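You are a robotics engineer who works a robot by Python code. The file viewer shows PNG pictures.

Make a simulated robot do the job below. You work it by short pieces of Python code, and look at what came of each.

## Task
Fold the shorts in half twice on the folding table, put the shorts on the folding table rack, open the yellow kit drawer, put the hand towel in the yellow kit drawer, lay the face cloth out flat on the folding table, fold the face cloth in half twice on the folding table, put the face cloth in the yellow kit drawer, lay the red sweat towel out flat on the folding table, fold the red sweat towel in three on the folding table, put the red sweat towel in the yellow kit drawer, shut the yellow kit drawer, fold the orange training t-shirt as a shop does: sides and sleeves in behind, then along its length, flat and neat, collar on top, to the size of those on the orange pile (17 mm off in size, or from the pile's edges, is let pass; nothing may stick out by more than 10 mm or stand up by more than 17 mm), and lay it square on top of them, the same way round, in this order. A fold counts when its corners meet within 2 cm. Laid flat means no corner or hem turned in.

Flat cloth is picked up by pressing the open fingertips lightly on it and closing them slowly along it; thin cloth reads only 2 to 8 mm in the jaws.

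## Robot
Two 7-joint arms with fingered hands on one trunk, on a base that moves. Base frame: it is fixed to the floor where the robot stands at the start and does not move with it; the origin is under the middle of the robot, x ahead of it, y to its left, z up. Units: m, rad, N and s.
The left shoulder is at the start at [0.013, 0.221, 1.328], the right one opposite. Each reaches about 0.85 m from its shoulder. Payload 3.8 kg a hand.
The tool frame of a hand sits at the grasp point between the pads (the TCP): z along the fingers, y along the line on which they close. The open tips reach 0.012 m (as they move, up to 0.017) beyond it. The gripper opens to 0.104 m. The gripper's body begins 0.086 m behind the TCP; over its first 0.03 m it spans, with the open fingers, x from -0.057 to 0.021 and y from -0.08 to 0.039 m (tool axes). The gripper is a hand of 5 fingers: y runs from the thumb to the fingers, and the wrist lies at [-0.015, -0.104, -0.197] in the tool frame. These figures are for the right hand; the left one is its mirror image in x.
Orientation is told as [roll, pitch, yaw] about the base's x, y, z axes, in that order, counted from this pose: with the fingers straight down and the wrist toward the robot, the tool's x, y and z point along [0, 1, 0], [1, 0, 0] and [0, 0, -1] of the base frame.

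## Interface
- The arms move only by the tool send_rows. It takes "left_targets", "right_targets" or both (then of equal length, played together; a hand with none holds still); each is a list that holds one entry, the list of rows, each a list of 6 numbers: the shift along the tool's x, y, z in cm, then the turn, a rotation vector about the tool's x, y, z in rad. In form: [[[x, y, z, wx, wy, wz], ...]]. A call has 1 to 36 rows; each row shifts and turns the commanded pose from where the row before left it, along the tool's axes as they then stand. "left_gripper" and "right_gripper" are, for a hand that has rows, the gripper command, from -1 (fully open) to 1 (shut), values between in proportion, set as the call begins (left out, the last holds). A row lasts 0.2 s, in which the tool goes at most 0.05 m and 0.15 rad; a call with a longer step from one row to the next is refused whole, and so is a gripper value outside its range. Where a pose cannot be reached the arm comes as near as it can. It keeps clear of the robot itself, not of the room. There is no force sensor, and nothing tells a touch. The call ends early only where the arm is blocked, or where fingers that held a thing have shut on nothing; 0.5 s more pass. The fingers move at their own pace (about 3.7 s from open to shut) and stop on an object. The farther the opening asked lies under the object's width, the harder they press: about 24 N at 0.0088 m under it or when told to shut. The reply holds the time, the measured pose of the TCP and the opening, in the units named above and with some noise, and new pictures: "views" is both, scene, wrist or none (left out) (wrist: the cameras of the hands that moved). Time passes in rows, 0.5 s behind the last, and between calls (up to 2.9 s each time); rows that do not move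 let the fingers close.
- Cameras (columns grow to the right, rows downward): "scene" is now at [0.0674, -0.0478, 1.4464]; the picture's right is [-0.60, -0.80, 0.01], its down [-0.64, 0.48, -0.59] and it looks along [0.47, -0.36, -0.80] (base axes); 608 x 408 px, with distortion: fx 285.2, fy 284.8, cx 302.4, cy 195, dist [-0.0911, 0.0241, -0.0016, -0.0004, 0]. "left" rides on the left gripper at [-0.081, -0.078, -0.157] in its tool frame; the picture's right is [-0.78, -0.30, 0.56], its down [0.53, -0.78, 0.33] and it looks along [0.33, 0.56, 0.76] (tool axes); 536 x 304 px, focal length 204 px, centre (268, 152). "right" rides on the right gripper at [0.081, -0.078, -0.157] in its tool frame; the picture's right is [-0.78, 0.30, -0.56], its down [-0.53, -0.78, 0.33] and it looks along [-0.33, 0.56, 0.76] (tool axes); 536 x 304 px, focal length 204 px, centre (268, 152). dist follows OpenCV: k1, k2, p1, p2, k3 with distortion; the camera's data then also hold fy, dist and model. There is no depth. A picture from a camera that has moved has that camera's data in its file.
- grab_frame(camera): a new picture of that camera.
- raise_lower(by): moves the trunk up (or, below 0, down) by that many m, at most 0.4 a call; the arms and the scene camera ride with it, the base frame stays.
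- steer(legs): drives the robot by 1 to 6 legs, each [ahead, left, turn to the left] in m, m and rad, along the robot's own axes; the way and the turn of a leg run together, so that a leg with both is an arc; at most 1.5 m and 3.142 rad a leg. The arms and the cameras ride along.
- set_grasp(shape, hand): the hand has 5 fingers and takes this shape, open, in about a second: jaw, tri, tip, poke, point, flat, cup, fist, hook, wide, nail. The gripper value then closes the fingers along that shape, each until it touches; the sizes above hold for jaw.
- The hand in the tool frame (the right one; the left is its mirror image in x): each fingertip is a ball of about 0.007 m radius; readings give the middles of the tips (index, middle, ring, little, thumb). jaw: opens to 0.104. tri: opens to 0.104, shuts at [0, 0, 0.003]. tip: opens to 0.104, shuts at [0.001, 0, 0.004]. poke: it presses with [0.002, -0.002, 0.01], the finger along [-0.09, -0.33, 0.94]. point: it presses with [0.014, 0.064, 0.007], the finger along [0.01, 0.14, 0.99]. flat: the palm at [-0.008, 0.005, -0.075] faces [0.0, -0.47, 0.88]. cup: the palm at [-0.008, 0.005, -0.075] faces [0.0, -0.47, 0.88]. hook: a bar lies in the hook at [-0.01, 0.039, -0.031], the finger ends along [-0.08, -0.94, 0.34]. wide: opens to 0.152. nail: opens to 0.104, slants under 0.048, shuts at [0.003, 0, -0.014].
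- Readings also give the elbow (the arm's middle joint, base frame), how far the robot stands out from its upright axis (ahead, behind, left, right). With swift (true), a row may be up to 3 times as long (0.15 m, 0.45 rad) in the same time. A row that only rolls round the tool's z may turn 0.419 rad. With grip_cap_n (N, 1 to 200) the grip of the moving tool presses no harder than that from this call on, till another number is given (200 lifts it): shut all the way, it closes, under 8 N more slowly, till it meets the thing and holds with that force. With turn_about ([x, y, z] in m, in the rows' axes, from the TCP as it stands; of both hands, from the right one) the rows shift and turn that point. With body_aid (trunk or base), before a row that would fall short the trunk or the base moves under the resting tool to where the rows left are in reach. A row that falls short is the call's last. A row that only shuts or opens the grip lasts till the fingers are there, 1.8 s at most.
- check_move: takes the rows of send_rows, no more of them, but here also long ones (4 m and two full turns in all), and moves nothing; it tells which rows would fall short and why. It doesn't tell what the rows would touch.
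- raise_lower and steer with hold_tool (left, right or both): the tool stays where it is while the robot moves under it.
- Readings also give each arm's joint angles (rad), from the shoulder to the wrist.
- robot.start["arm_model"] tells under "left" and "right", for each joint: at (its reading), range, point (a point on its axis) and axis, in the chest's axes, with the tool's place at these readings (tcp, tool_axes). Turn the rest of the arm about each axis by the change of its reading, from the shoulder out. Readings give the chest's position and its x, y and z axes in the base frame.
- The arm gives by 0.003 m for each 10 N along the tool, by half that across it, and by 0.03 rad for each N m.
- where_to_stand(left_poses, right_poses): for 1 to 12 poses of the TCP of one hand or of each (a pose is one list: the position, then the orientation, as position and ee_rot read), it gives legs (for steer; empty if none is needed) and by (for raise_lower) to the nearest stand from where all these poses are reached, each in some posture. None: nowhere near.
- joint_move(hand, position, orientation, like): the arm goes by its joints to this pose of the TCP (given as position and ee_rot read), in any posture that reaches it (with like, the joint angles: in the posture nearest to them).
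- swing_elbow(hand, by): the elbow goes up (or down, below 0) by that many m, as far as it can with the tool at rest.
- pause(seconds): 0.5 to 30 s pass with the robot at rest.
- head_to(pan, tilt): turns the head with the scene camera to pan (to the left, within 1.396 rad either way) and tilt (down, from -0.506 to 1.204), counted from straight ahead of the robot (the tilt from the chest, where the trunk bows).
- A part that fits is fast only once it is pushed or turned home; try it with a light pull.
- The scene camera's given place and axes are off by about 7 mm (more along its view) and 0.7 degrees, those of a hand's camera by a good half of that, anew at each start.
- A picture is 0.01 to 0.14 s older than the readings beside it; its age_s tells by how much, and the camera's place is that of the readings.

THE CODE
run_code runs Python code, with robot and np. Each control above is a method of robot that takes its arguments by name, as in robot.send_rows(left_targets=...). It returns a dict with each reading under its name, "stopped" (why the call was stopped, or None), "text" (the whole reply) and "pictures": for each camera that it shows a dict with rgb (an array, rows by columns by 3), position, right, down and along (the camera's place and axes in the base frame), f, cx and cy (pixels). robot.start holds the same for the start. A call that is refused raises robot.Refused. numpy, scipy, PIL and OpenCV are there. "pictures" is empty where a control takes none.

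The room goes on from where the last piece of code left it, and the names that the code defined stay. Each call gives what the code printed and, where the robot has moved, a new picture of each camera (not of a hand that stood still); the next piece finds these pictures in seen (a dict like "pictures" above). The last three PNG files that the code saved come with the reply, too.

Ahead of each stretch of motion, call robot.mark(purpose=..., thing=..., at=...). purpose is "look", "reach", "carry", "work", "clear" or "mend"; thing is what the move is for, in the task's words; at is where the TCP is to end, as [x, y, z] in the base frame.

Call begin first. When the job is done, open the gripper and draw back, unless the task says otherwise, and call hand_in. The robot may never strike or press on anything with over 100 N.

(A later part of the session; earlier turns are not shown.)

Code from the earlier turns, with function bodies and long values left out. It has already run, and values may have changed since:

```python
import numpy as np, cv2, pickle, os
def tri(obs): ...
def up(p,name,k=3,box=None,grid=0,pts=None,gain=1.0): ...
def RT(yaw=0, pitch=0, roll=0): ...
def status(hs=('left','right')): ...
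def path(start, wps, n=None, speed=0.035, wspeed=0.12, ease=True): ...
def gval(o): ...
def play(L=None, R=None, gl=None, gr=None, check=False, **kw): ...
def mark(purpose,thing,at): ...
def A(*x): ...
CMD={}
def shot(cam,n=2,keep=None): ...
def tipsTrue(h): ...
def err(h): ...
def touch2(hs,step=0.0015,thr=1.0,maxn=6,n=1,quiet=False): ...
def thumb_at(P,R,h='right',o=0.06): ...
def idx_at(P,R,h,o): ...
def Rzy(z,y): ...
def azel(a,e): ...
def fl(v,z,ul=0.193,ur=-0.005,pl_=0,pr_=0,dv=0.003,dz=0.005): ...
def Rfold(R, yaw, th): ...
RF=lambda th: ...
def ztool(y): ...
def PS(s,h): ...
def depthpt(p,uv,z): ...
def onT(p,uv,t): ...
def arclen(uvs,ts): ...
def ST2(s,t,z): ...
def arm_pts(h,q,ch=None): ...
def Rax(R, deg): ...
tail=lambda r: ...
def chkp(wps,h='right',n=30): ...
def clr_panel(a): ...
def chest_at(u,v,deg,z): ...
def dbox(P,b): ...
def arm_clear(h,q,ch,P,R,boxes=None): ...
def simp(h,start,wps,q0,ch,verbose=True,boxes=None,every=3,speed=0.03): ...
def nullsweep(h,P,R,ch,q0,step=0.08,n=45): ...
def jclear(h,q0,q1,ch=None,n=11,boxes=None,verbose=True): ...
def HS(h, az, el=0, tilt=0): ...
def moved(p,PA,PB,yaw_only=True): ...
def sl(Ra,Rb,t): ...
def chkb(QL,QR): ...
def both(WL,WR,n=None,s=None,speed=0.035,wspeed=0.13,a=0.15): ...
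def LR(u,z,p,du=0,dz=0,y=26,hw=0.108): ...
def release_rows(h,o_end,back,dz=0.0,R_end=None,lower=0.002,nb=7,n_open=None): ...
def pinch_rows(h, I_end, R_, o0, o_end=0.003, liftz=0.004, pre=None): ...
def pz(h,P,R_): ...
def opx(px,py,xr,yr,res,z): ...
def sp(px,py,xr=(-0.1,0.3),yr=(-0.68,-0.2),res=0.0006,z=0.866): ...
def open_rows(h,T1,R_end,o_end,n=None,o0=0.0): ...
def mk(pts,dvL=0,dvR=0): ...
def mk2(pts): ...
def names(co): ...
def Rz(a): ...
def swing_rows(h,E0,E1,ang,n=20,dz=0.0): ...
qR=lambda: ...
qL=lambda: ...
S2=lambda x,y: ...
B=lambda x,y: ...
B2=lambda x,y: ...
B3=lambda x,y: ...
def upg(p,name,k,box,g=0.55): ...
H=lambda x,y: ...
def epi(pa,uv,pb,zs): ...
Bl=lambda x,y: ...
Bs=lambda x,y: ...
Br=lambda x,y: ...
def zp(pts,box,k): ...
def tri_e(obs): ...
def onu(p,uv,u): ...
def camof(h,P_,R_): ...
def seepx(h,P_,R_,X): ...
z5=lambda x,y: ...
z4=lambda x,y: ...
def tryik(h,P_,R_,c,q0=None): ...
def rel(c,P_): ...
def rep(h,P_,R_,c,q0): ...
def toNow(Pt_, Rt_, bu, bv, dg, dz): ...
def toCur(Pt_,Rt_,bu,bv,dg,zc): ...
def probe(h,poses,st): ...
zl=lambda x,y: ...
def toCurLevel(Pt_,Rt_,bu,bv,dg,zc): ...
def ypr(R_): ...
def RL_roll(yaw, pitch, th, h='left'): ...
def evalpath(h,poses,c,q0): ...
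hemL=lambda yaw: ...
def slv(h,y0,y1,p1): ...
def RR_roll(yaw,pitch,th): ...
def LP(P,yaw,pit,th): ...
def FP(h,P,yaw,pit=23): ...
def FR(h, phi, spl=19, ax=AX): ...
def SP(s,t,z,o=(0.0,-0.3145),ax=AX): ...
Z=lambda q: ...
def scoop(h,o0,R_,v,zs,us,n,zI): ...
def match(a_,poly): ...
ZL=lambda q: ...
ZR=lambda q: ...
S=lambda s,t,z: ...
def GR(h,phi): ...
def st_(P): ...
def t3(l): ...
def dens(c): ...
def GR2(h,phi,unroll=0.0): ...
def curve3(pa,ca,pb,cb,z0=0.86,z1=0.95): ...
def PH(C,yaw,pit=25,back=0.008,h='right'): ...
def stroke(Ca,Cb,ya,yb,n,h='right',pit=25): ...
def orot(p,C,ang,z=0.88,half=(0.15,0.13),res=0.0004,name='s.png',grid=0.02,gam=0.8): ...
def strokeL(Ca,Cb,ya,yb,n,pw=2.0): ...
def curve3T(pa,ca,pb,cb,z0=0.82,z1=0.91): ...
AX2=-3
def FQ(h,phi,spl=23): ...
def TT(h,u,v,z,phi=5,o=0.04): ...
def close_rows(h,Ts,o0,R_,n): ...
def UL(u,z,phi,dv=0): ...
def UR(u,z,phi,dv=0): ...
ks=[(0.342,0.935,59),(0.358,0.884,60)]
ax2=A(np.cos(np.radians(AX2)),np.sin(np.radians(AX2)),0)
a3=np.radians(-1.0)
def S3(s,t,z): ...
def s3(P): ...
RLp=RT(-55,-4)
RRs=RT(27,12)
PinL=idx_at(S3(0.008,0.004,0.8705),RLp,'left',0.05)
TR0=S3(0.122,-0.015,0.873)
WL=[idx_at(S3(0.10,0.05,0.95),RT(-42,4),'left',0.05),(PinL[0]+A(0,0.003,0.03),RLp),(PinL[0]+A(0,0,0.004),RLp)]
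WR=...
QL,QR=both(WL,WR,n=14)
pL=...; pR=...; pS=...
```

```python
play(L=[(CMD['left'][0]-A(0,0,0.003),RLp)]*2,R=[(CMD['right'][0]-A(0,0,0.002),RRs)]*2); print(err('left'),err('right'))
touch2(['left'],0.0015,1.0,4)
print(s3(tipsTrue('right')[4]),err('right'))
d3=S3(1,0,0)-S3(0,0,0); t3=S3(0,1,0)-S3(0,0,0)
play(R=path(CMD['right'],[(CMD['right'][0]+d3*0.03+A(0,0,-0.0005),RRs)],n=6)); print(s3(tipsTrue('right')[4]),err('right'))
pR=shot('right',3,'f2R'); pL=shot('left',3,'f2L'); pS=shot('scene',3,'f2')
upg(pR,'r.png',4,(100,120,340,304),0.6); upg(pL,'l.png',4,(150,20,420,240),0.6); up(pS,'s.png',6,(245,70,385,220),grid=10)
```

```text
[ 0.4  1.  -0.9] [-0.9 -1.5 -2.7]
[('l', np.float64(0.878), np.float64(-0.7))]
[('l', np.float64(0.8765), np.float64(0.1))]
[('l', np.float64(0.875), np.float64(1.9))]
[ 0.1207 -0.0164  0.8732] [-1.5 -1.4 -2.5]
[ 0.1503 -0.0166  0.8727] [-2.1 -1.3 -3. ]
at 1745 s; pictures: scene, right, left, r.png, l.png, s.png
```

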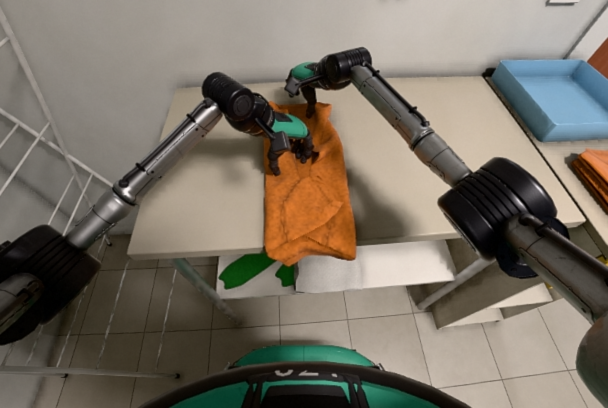

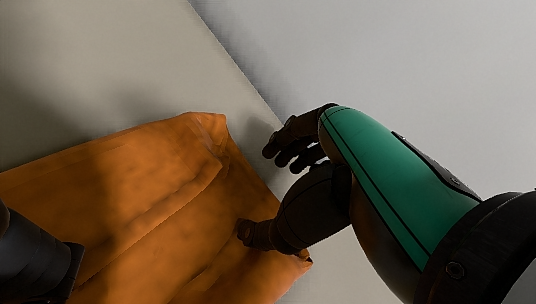

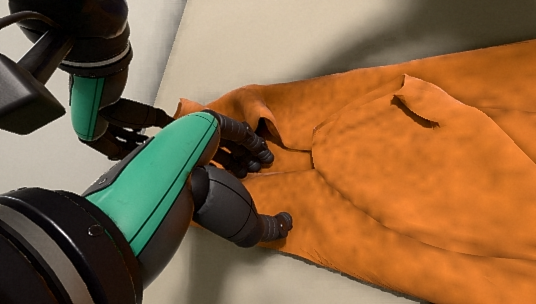

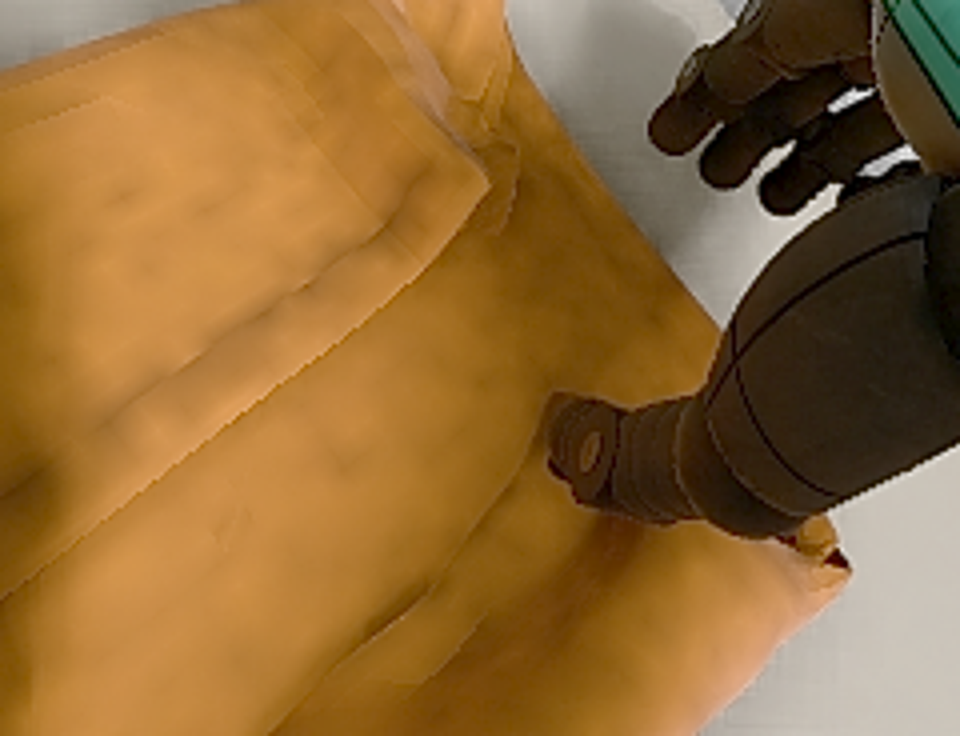

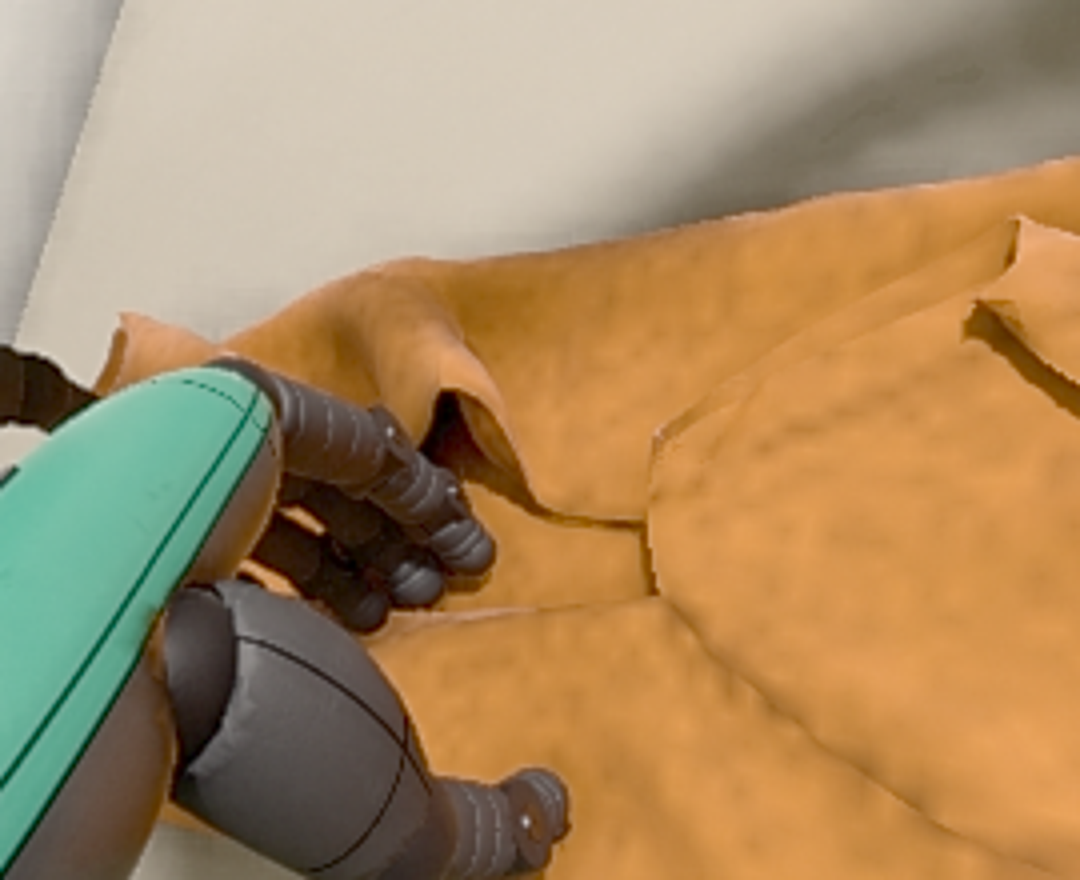

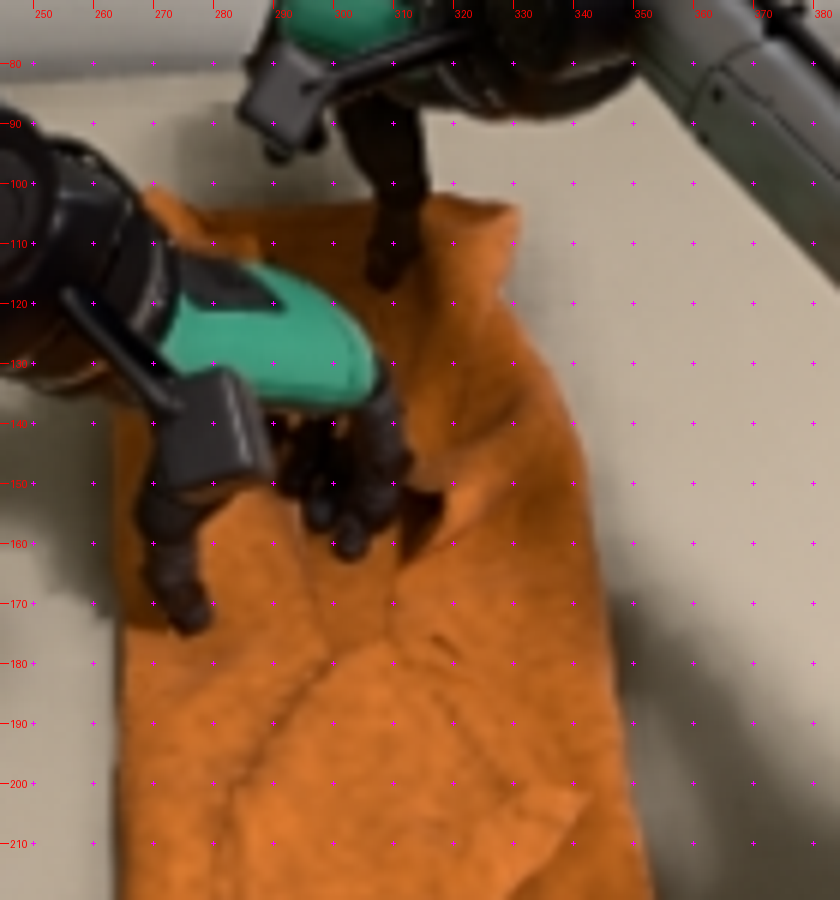

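```python
play(R=path(CMD['right'],[(CMD['right'][0]+d3*0.005+A(0,0,-0.001),RRs),(CMD['right'][0]+d3*0.036-t3*0.002+A(0,0,-0.001),RRs)],n=7)); print(s3(tipsTrue('right')[4]),err('right'))
pR=shot('right',3,'f3R'); pL=shot('left',3,'f3L'); pS=shot('scene',3,'f3')
upg(pR,'r.png',4,(100,100,340,304),0.6); upg(pL,'l.png',4,(150,20,420,240),0.6); up(pS,'s.png',6,(245,70,385,220),grid=10)
```

```text
[ 0.1864 -0.0189  0.872 ] [-2.3 -0.7 -3.4]
at 1747 s; pictures: scene, right, r.png, l.png, s.png
```

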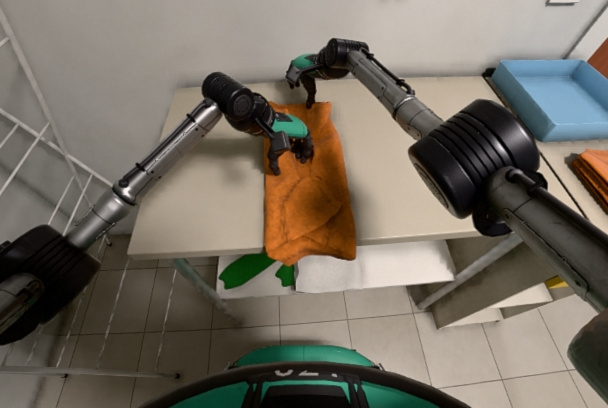

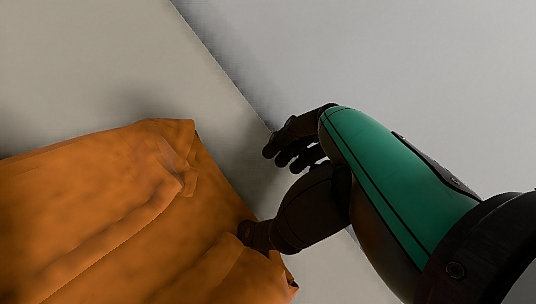

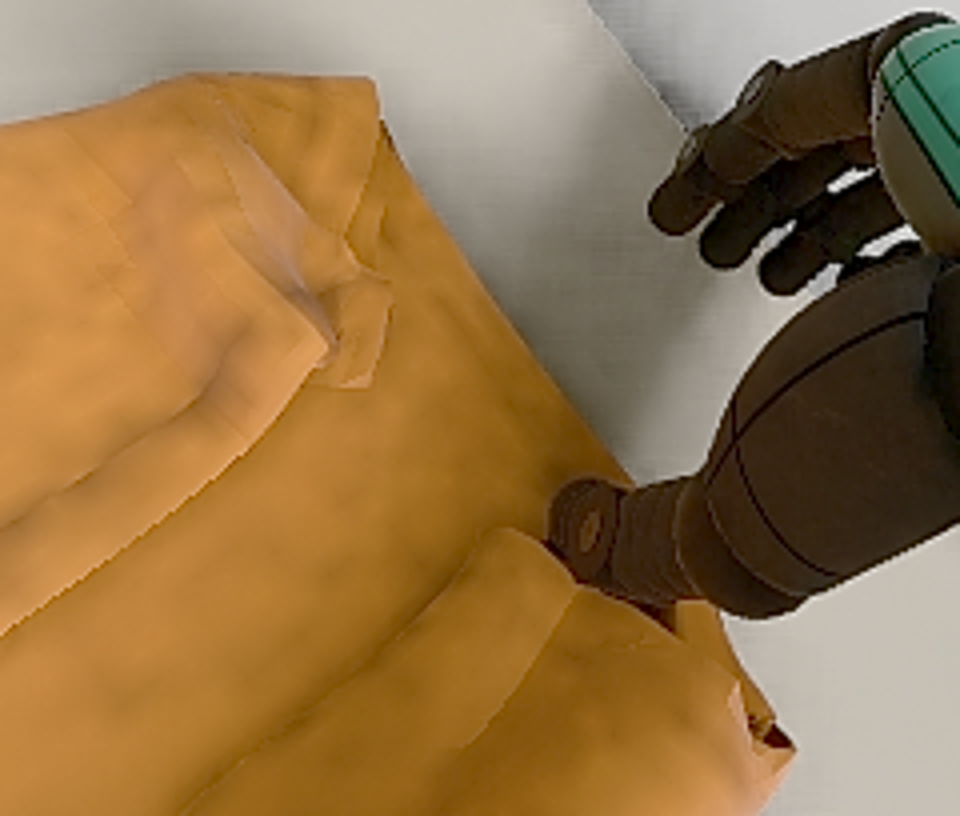

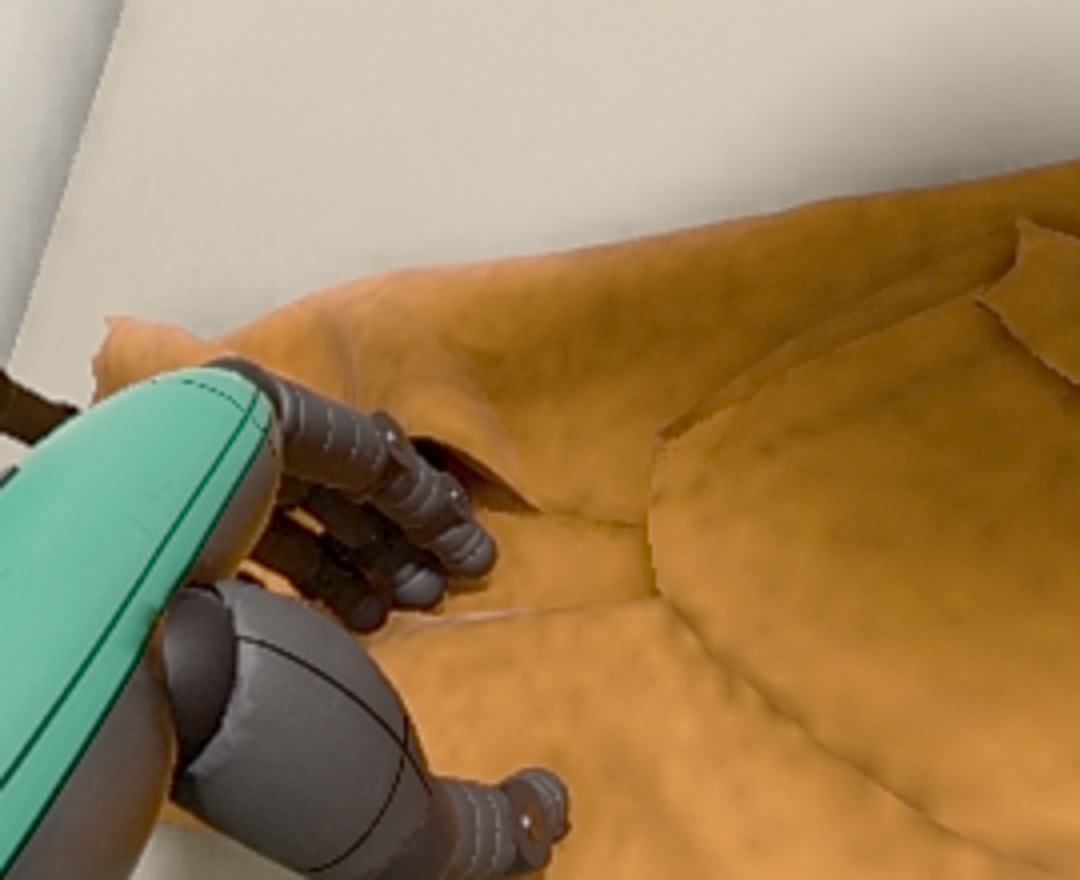

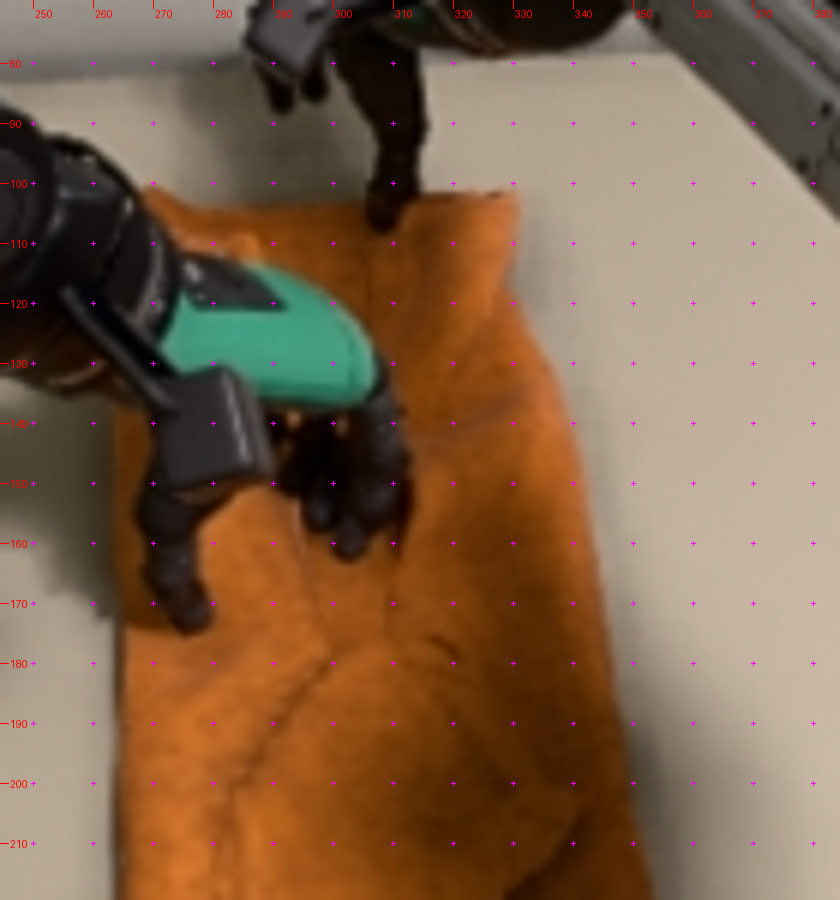

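```python
play(R=path(CMD['right'],[(CMD['right'][0]+d3*0.004+A(0,0,0.018),RRs),thumb_at(S3(0.15,-0.05,0.918),RRs,'right',0.06)],n=7))
pR=shot('right',3,'f4R'); pL=shot('left',3,'f4L'); pS=shot('scene',3,'f4')
upg(pR,'r.png',4,(100,100,340,304),0.6); up(pS,'l.png',8,(255,85,365,185),grid=10); orot(pS,(0.18,-0.3385),-1,z=0.868,half=(0.24,0.14),res=0.0005,name='s.png')
```

```text
at 1749 s; pictures: scene, right, r.png, l.png, s.png
```

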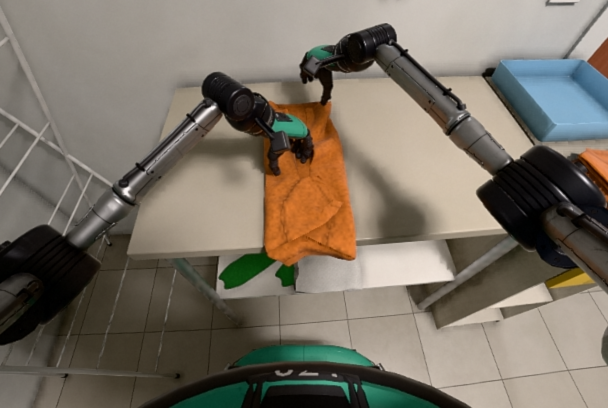

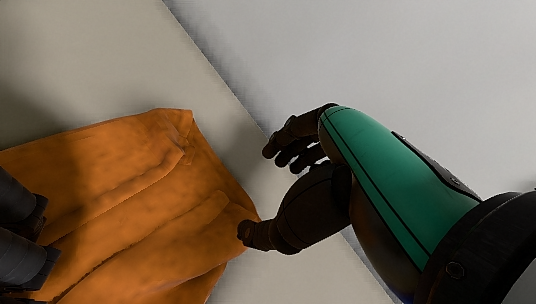

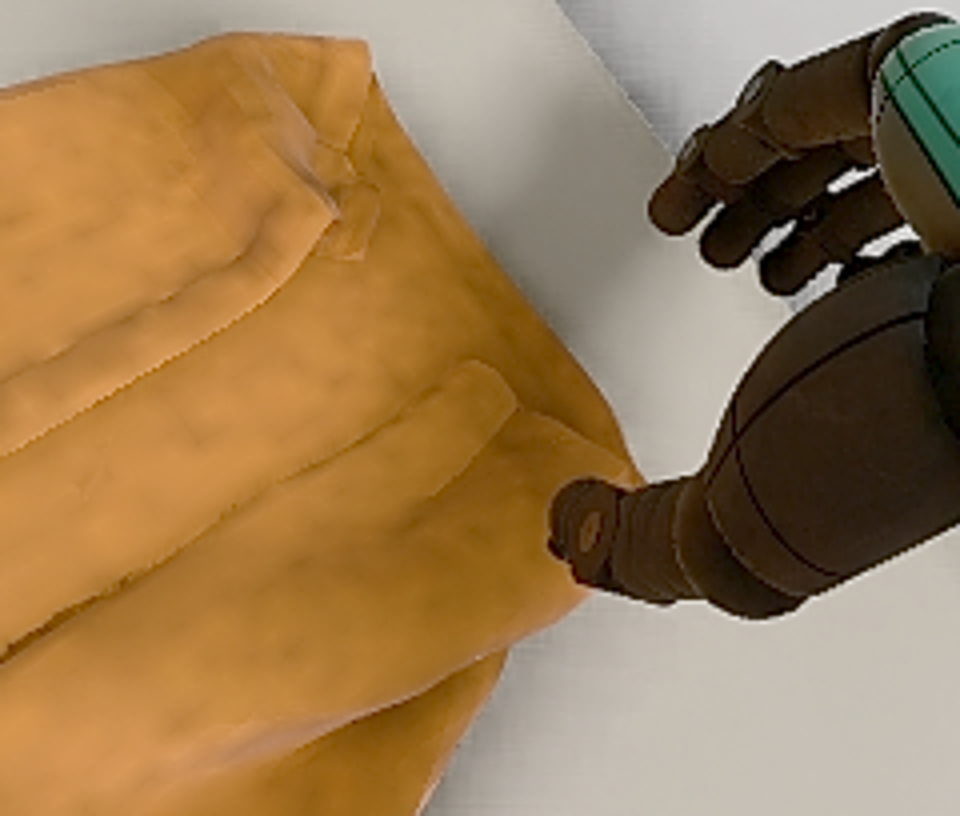

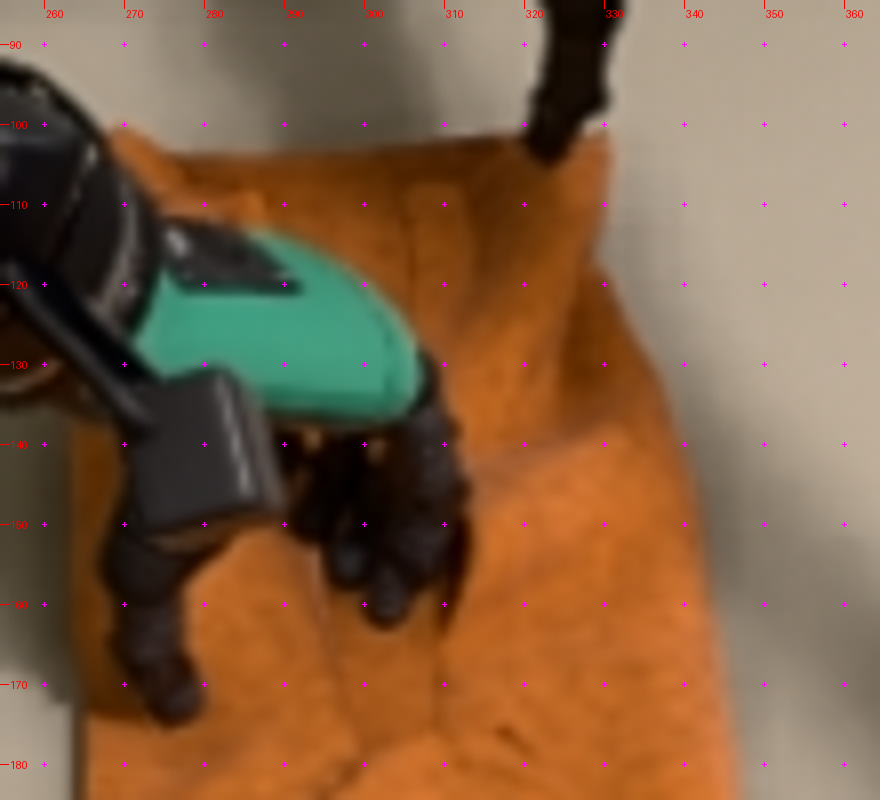

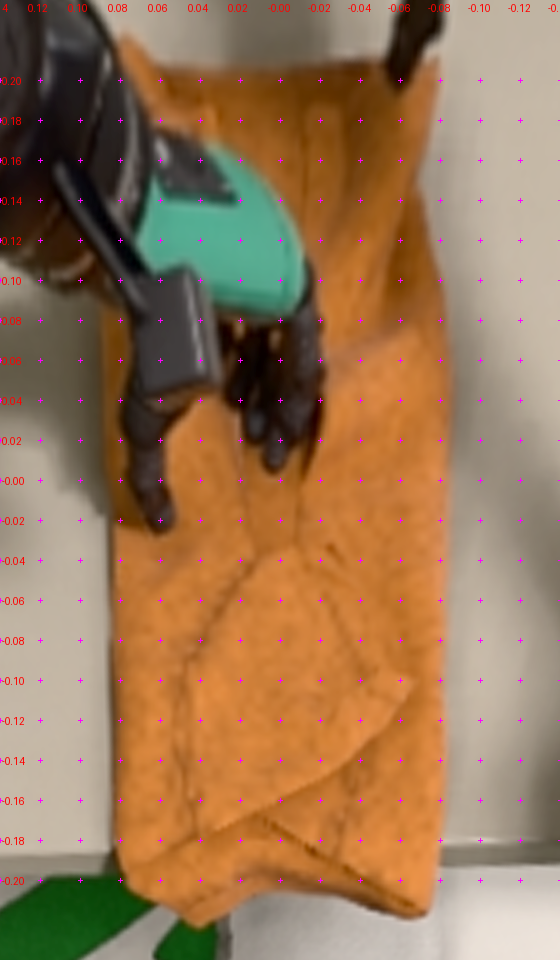

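```python
def TRt(s,t,z): return thumb_at(S3(s,t,z+0.0042),RRs,'right',0.06)
Q=path(CMD['right'],[TRt(0.158,-0.032,0.89),TRt(0.16,-0.030,0.8725),TRt(0.165,-0.031,0.8715),TRt(0.180,-0.036,0.8715)],n=12,ease=True)
play(R=Q); print(s3(tipsTrue('right')[4]),err('right'))
Q=path(CMD['right'],[TRt(0.182,-0.037,0.89),thumb_at(S3(0.12,-0.10,0.93),RT(40,6),'right',0.06)],n=8); play(R=Q)
pR=shot('right',3,'f5R'); pS=shot('scene',3,'f5')
upg(pR,'r.png',4,(100,80,360,304),0.6); up(pS,'l.png',8,(255,85,365,185),grid=10); orot(pS,(0.18,-0.3385),-1,z=0.868,half=(0.24,0.14),res=0.0005,name='s.png')
```

```text
[ 0.1785 -0.0379  0.8723] [-1.8 -1.5 -3.3]
at 1754 s; pictures: scene, right, r.png, l.png, s.png
```

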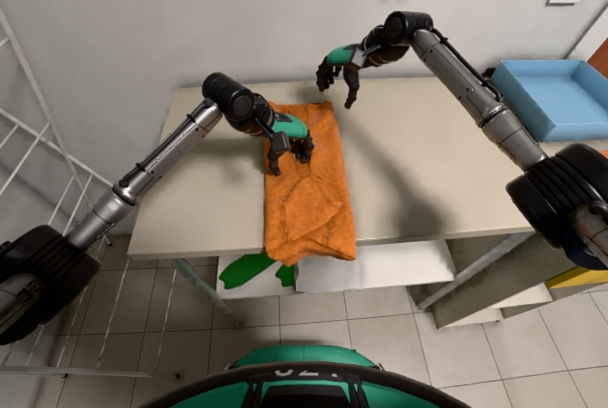

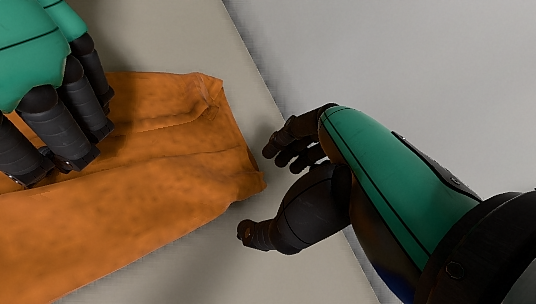

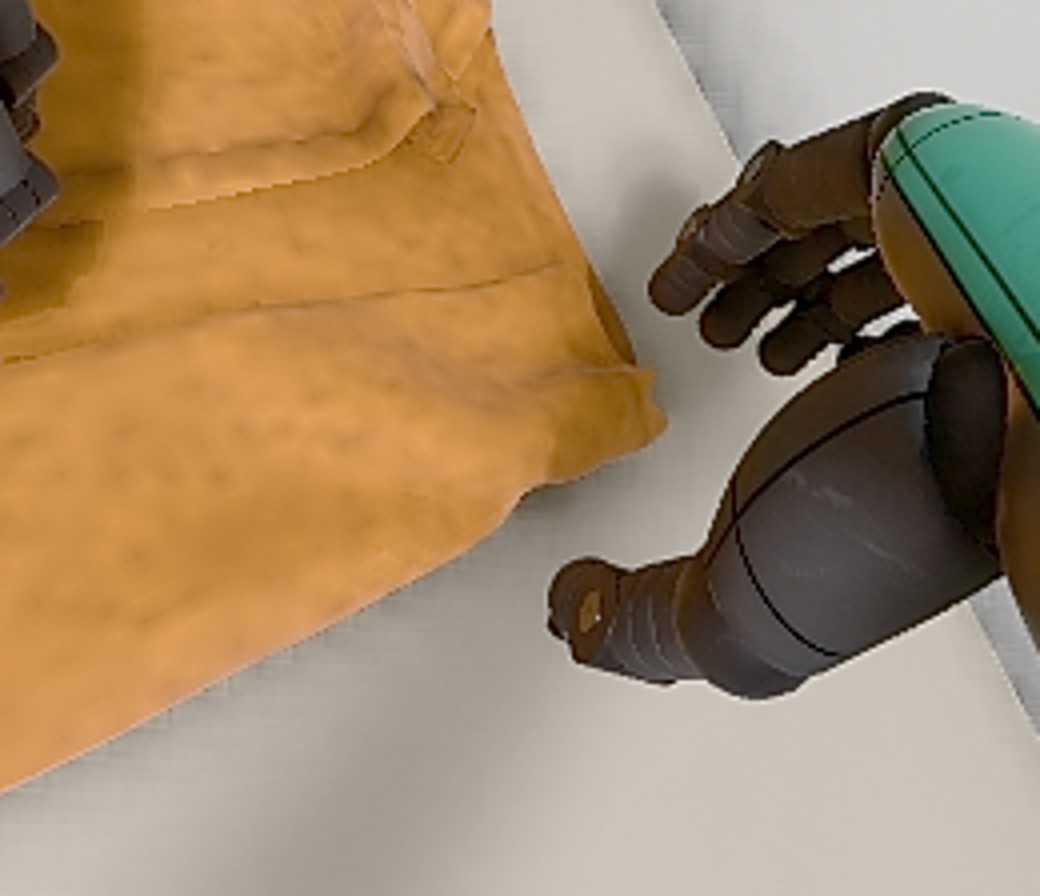

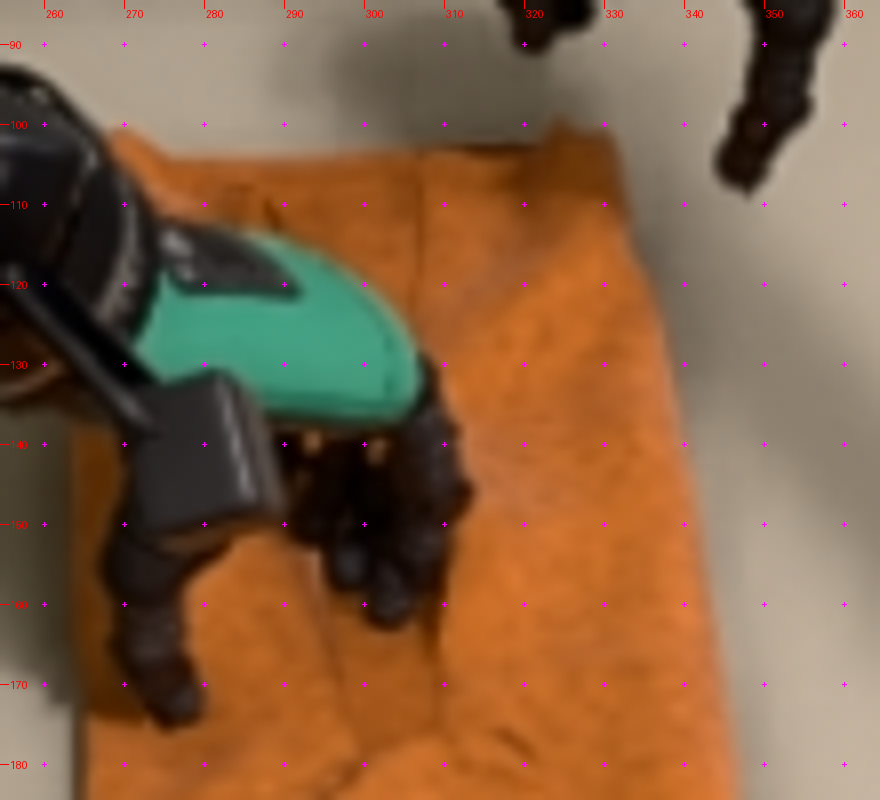

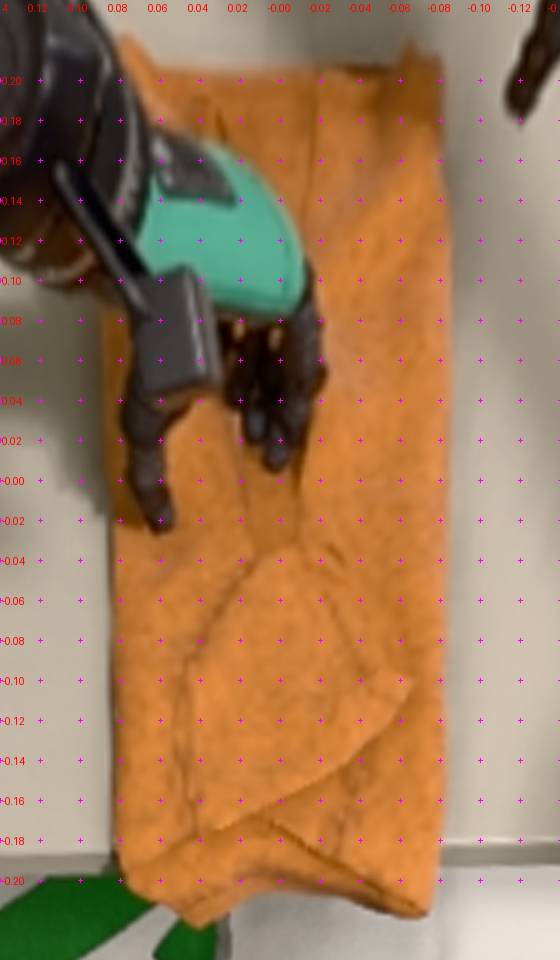

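```python
RRp=RT(60,-2); RLs=RT(-27,10)
def TLt(s,t,z,o=0.06): return thumb_at(S3(s,t,z+0.002),RLs,'left',o)
PinR=idx_at(S3(0.085,-0.026,0.876),RRp,'right',0.06)
WL=[(CMD['left'][0]+A(0.002,0.008,0.03),RLp),thumb_at(S3(0.11,0.08,0.93),RT(-40,5),'left',0.06),TLt(0.176,0.04,0.912),TLt(0.176,0.037,0.885)]
WR=[CMD['right'],(PinR[0]+A(0.02,-0.03,0.045),RT(50,2)),(PinR[0]+A(0,0,0.02),RRp),(PinR[0]+A(0,0,0.002),RRp)]
QL,QR=both(WL,WR,n=16,s=np.array([0,0.17,0.5,0.8,1.0]))
for h,Q,sg in (('left',QL,-1),('right',QR,1)): print(h,s3(Q[-1][0]+Q[-1][1]@A(0.081*sg,-0.078,-0.157)),s3(Q[-1][0]+Q[-1][1]@A(0,-0.04,-0.13)))
if chkb(QL+[TLt(0.197,0.012,0.872)],QR+[QR[-1]]):
    play(L=QL,R=QR,gl=gval(0.06)); print(err('left'),err('right'))
    print(np.array([s3(t) for t in tipsTrue('left')]),np.array([s3(t) for t in tipsTrue('right')]))
    pR=shot('right',3,'f6R'); pL=shot('left',3,'f6L'); pS=shot('scene',3,'f6')
    upg(pL,'l.png',5,(220,120,420,304),0.6); upg(pR,'r.png',4,(200,20,470,240),0.6); up(pS,'s.png',8,(245,70,365,180),grid=10)
```

```text
left [ 0.0802 -0.0072  1.0387] [0.1535 0.0471 1.0187]
right [-0.0352 -0.0831  1.0394] [ 0.0536 -0.09    1.0111]
left max step 4.2 0.068
right max step 1.67 0.046
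['left hand would fall short: row 17 (row 17: the arm is stretched; short by 0.004 m and 0.0 rad; the last pose is in reach with the trunk moved by -0.1 m; with body_aid the robot looks for a place from which the rows are in reach)']
at 1754 s; pictures: scene
```

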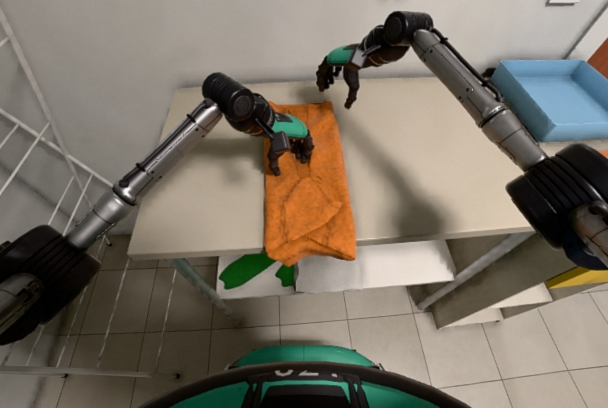

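```python
RLs=RT(-36,16); RRp=RT(60,-2)
PinR=idx_at(S3(0.045,-0.032,0.876),RRp,'right',0.06)
WL=[(CMD['left'][0]+A(0.002,0.008,0.03),RLp),thumb_at(S3(0.11,0.08,0.93),RT(-44,7),'left',0.06),TLt(0.176,0.04,0.912),TLt(0.176,0.037,0.885)]
WR=[CMD['right'],(PinR[0]+A(0.035,-0.04,0.045),RT(50,2)),(PinR[0]+A(0,0,0.02),RRp),(PinR[0]+A(0,0,0.002),RRp)]
QL,QR=both(WL,WR,n=16,s=np.array([0,0.17,0.5,0.8,1.0]))
for h,q,sg in (('left',TLt(0.197,0.012,0.872),-1),('right',QR[-1],1)): print(h,s3(q[0]+q[1]@A(0.081*sg,-0.078,-0.157)),s3(q[0]+q[1]@A(0,0.0,-0.135)))
if chkb(QL+[TLt(0.197,0.012,0.872)],QR+[QR[-1]]):
    play(L=QL,R=QR,gl=gval(0.06)); print(err('left'),err('right'))
    print(np.array([s3(t) for t in tipsTrue('left')]),np.array([s3(t) for t in tipsTrue('right')]))
    pR=shot('right',3,'f6R'); pL=shot('left',3,'f6L'); pS=shot('scene',3,'f6')
    upg(pL,'l.png',5,(220,120,420,304),0.6); upg(pR,'r.png',4,(200,20,470,240),0.6); up(pS,'s.png',8,(245,70,365,180),grid=10)
```

```text
left [ 0.083  -0.0079  1.0179] [0.1959 0.0119 1.0183]
right [-0.0752 -0.0891  1.0394] [ 0.0331 -0.0609  1.0147]
left max step 4.15 0.06
right max step 2.5 0.046
['every row is in reach']
[ 0.1  0.7 -1.3] [-2.  -1.5 -1.5]
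[[ 0.2317 -0.0087  0.9046]
 [ 0.241   0.0054  0.9054]
 [ 0.2511  0.0183  0.9084]
 [ 0.2585  0.0332  0.9201]
 [ 0.1754  0.0382  0.8852]] [[ 0.0432 -0.0323  0.8748]
 [ 0.0586 -0.0397  0.8751]
 [ 0.0741 -0.0481  0.8793]
 [ 0.0873 -0.0539  0.8909]
 [ 0.012  -0.101   0.8788]]
at 1757 s; pictures: scene, right, left, l.png, r.png, s.png
```

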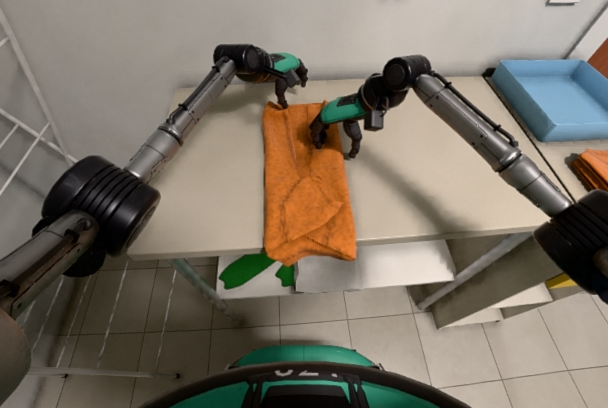

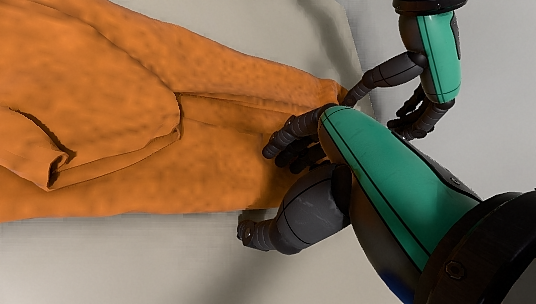

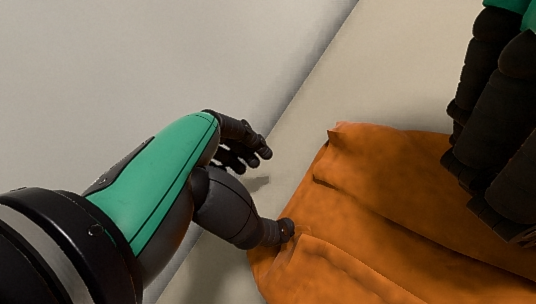

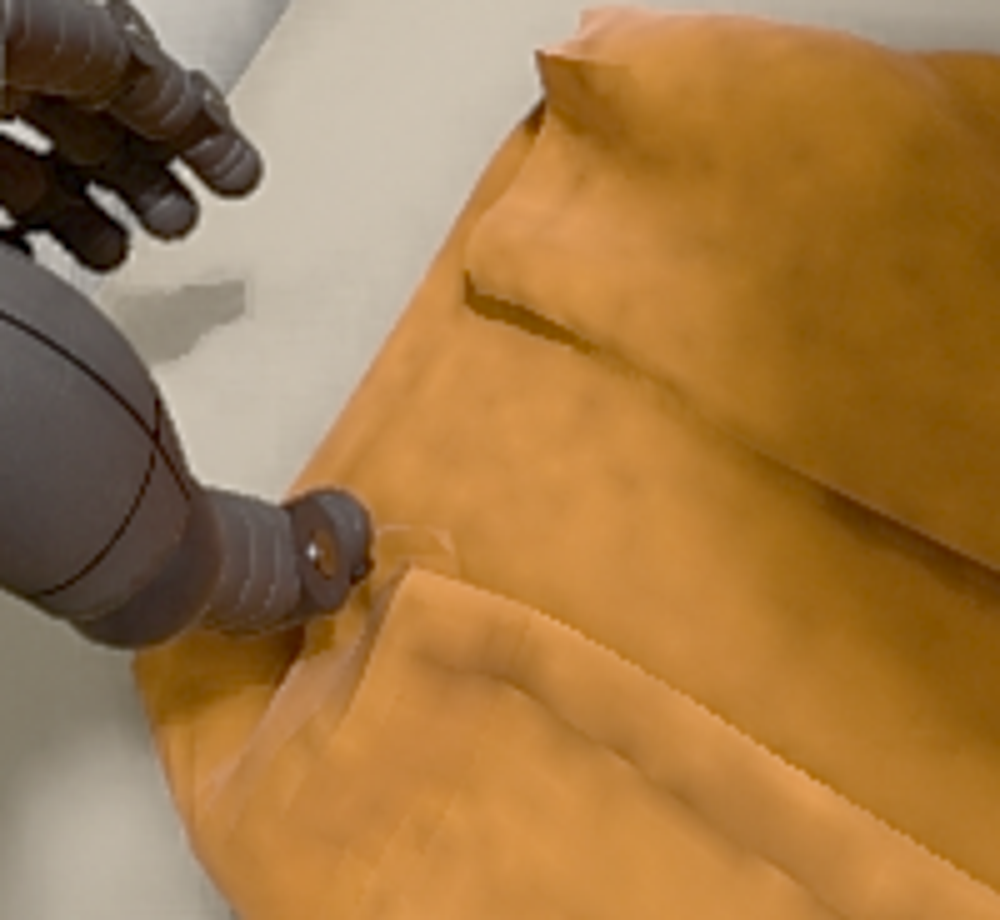

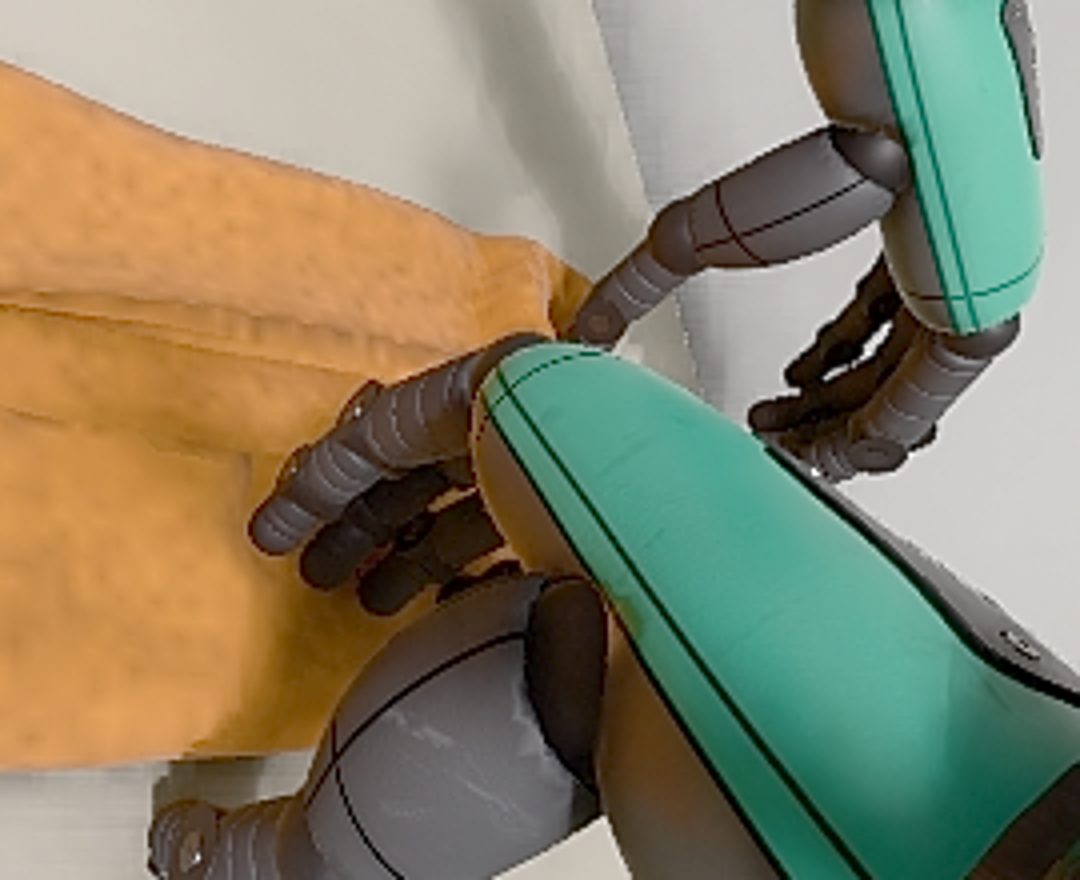

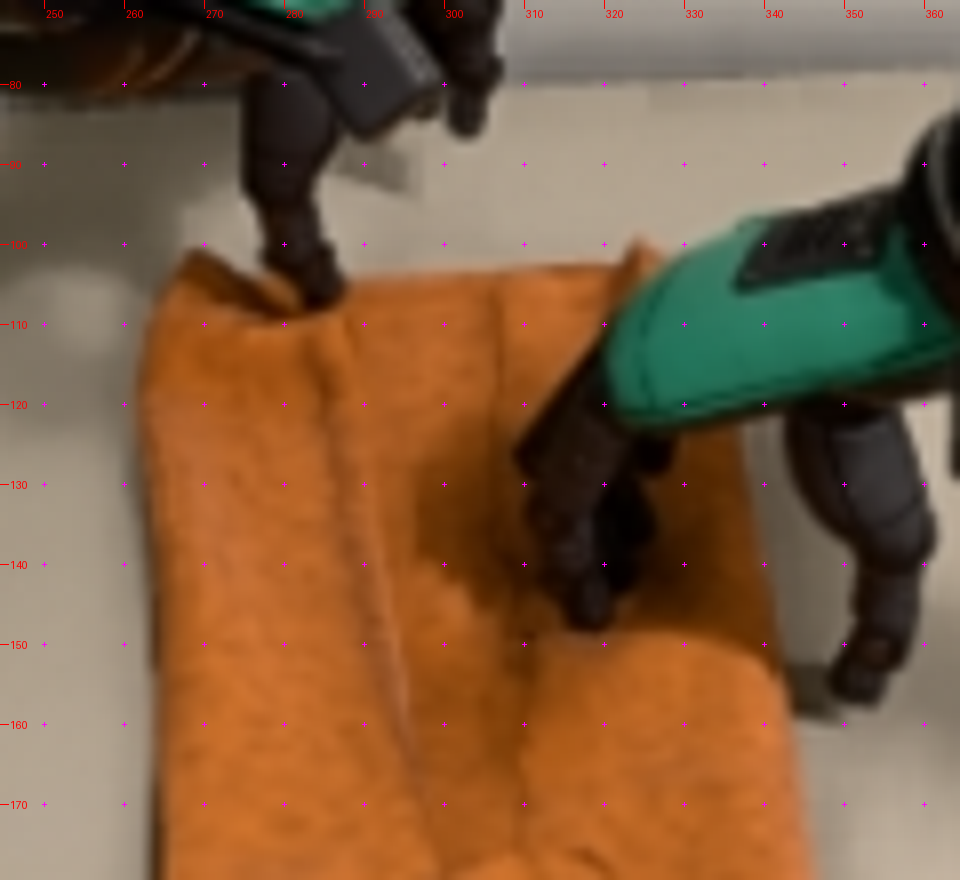

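```python
play(L=path(CMD['left'],[TLt(0.171,0.036,0.8715)],n=4),R=[(CMD['right'][0]-A(0,0,0.001*k),RRp) for k in (1,2,3,4)]); print(err('left'),err('right'))
touch2(['right'],0.0015,1.0,3)
play(L=path(CMD['left'],[TLt(0.172,0.035,0.871),TLt(0.190,0.014,0.871)],n=7)); print(s3(tipsTrue('left')[4]),err('left'))
pL=shot('left',3,'f7L'); pS=shot('scene',3,'f7')
upg(pL,'l.png',5,(220,120,420,304),0.6); up(pS,'s.png',8,(245,70,365,180),grid=10)
```

```text
[-0.6  0.7 -1.1] [-1.5 -1.5 -1.3]
[('r', np.float64(0.8743), np.float64(-0.9))]
[('r', np.float64(0.8728), np.float64(0.6))]
[0.1893 0.0154 0.8721] [-0.2  1.  -0.7]
at 1763 s; pictures: scene, right, left, l.png, s.png
```

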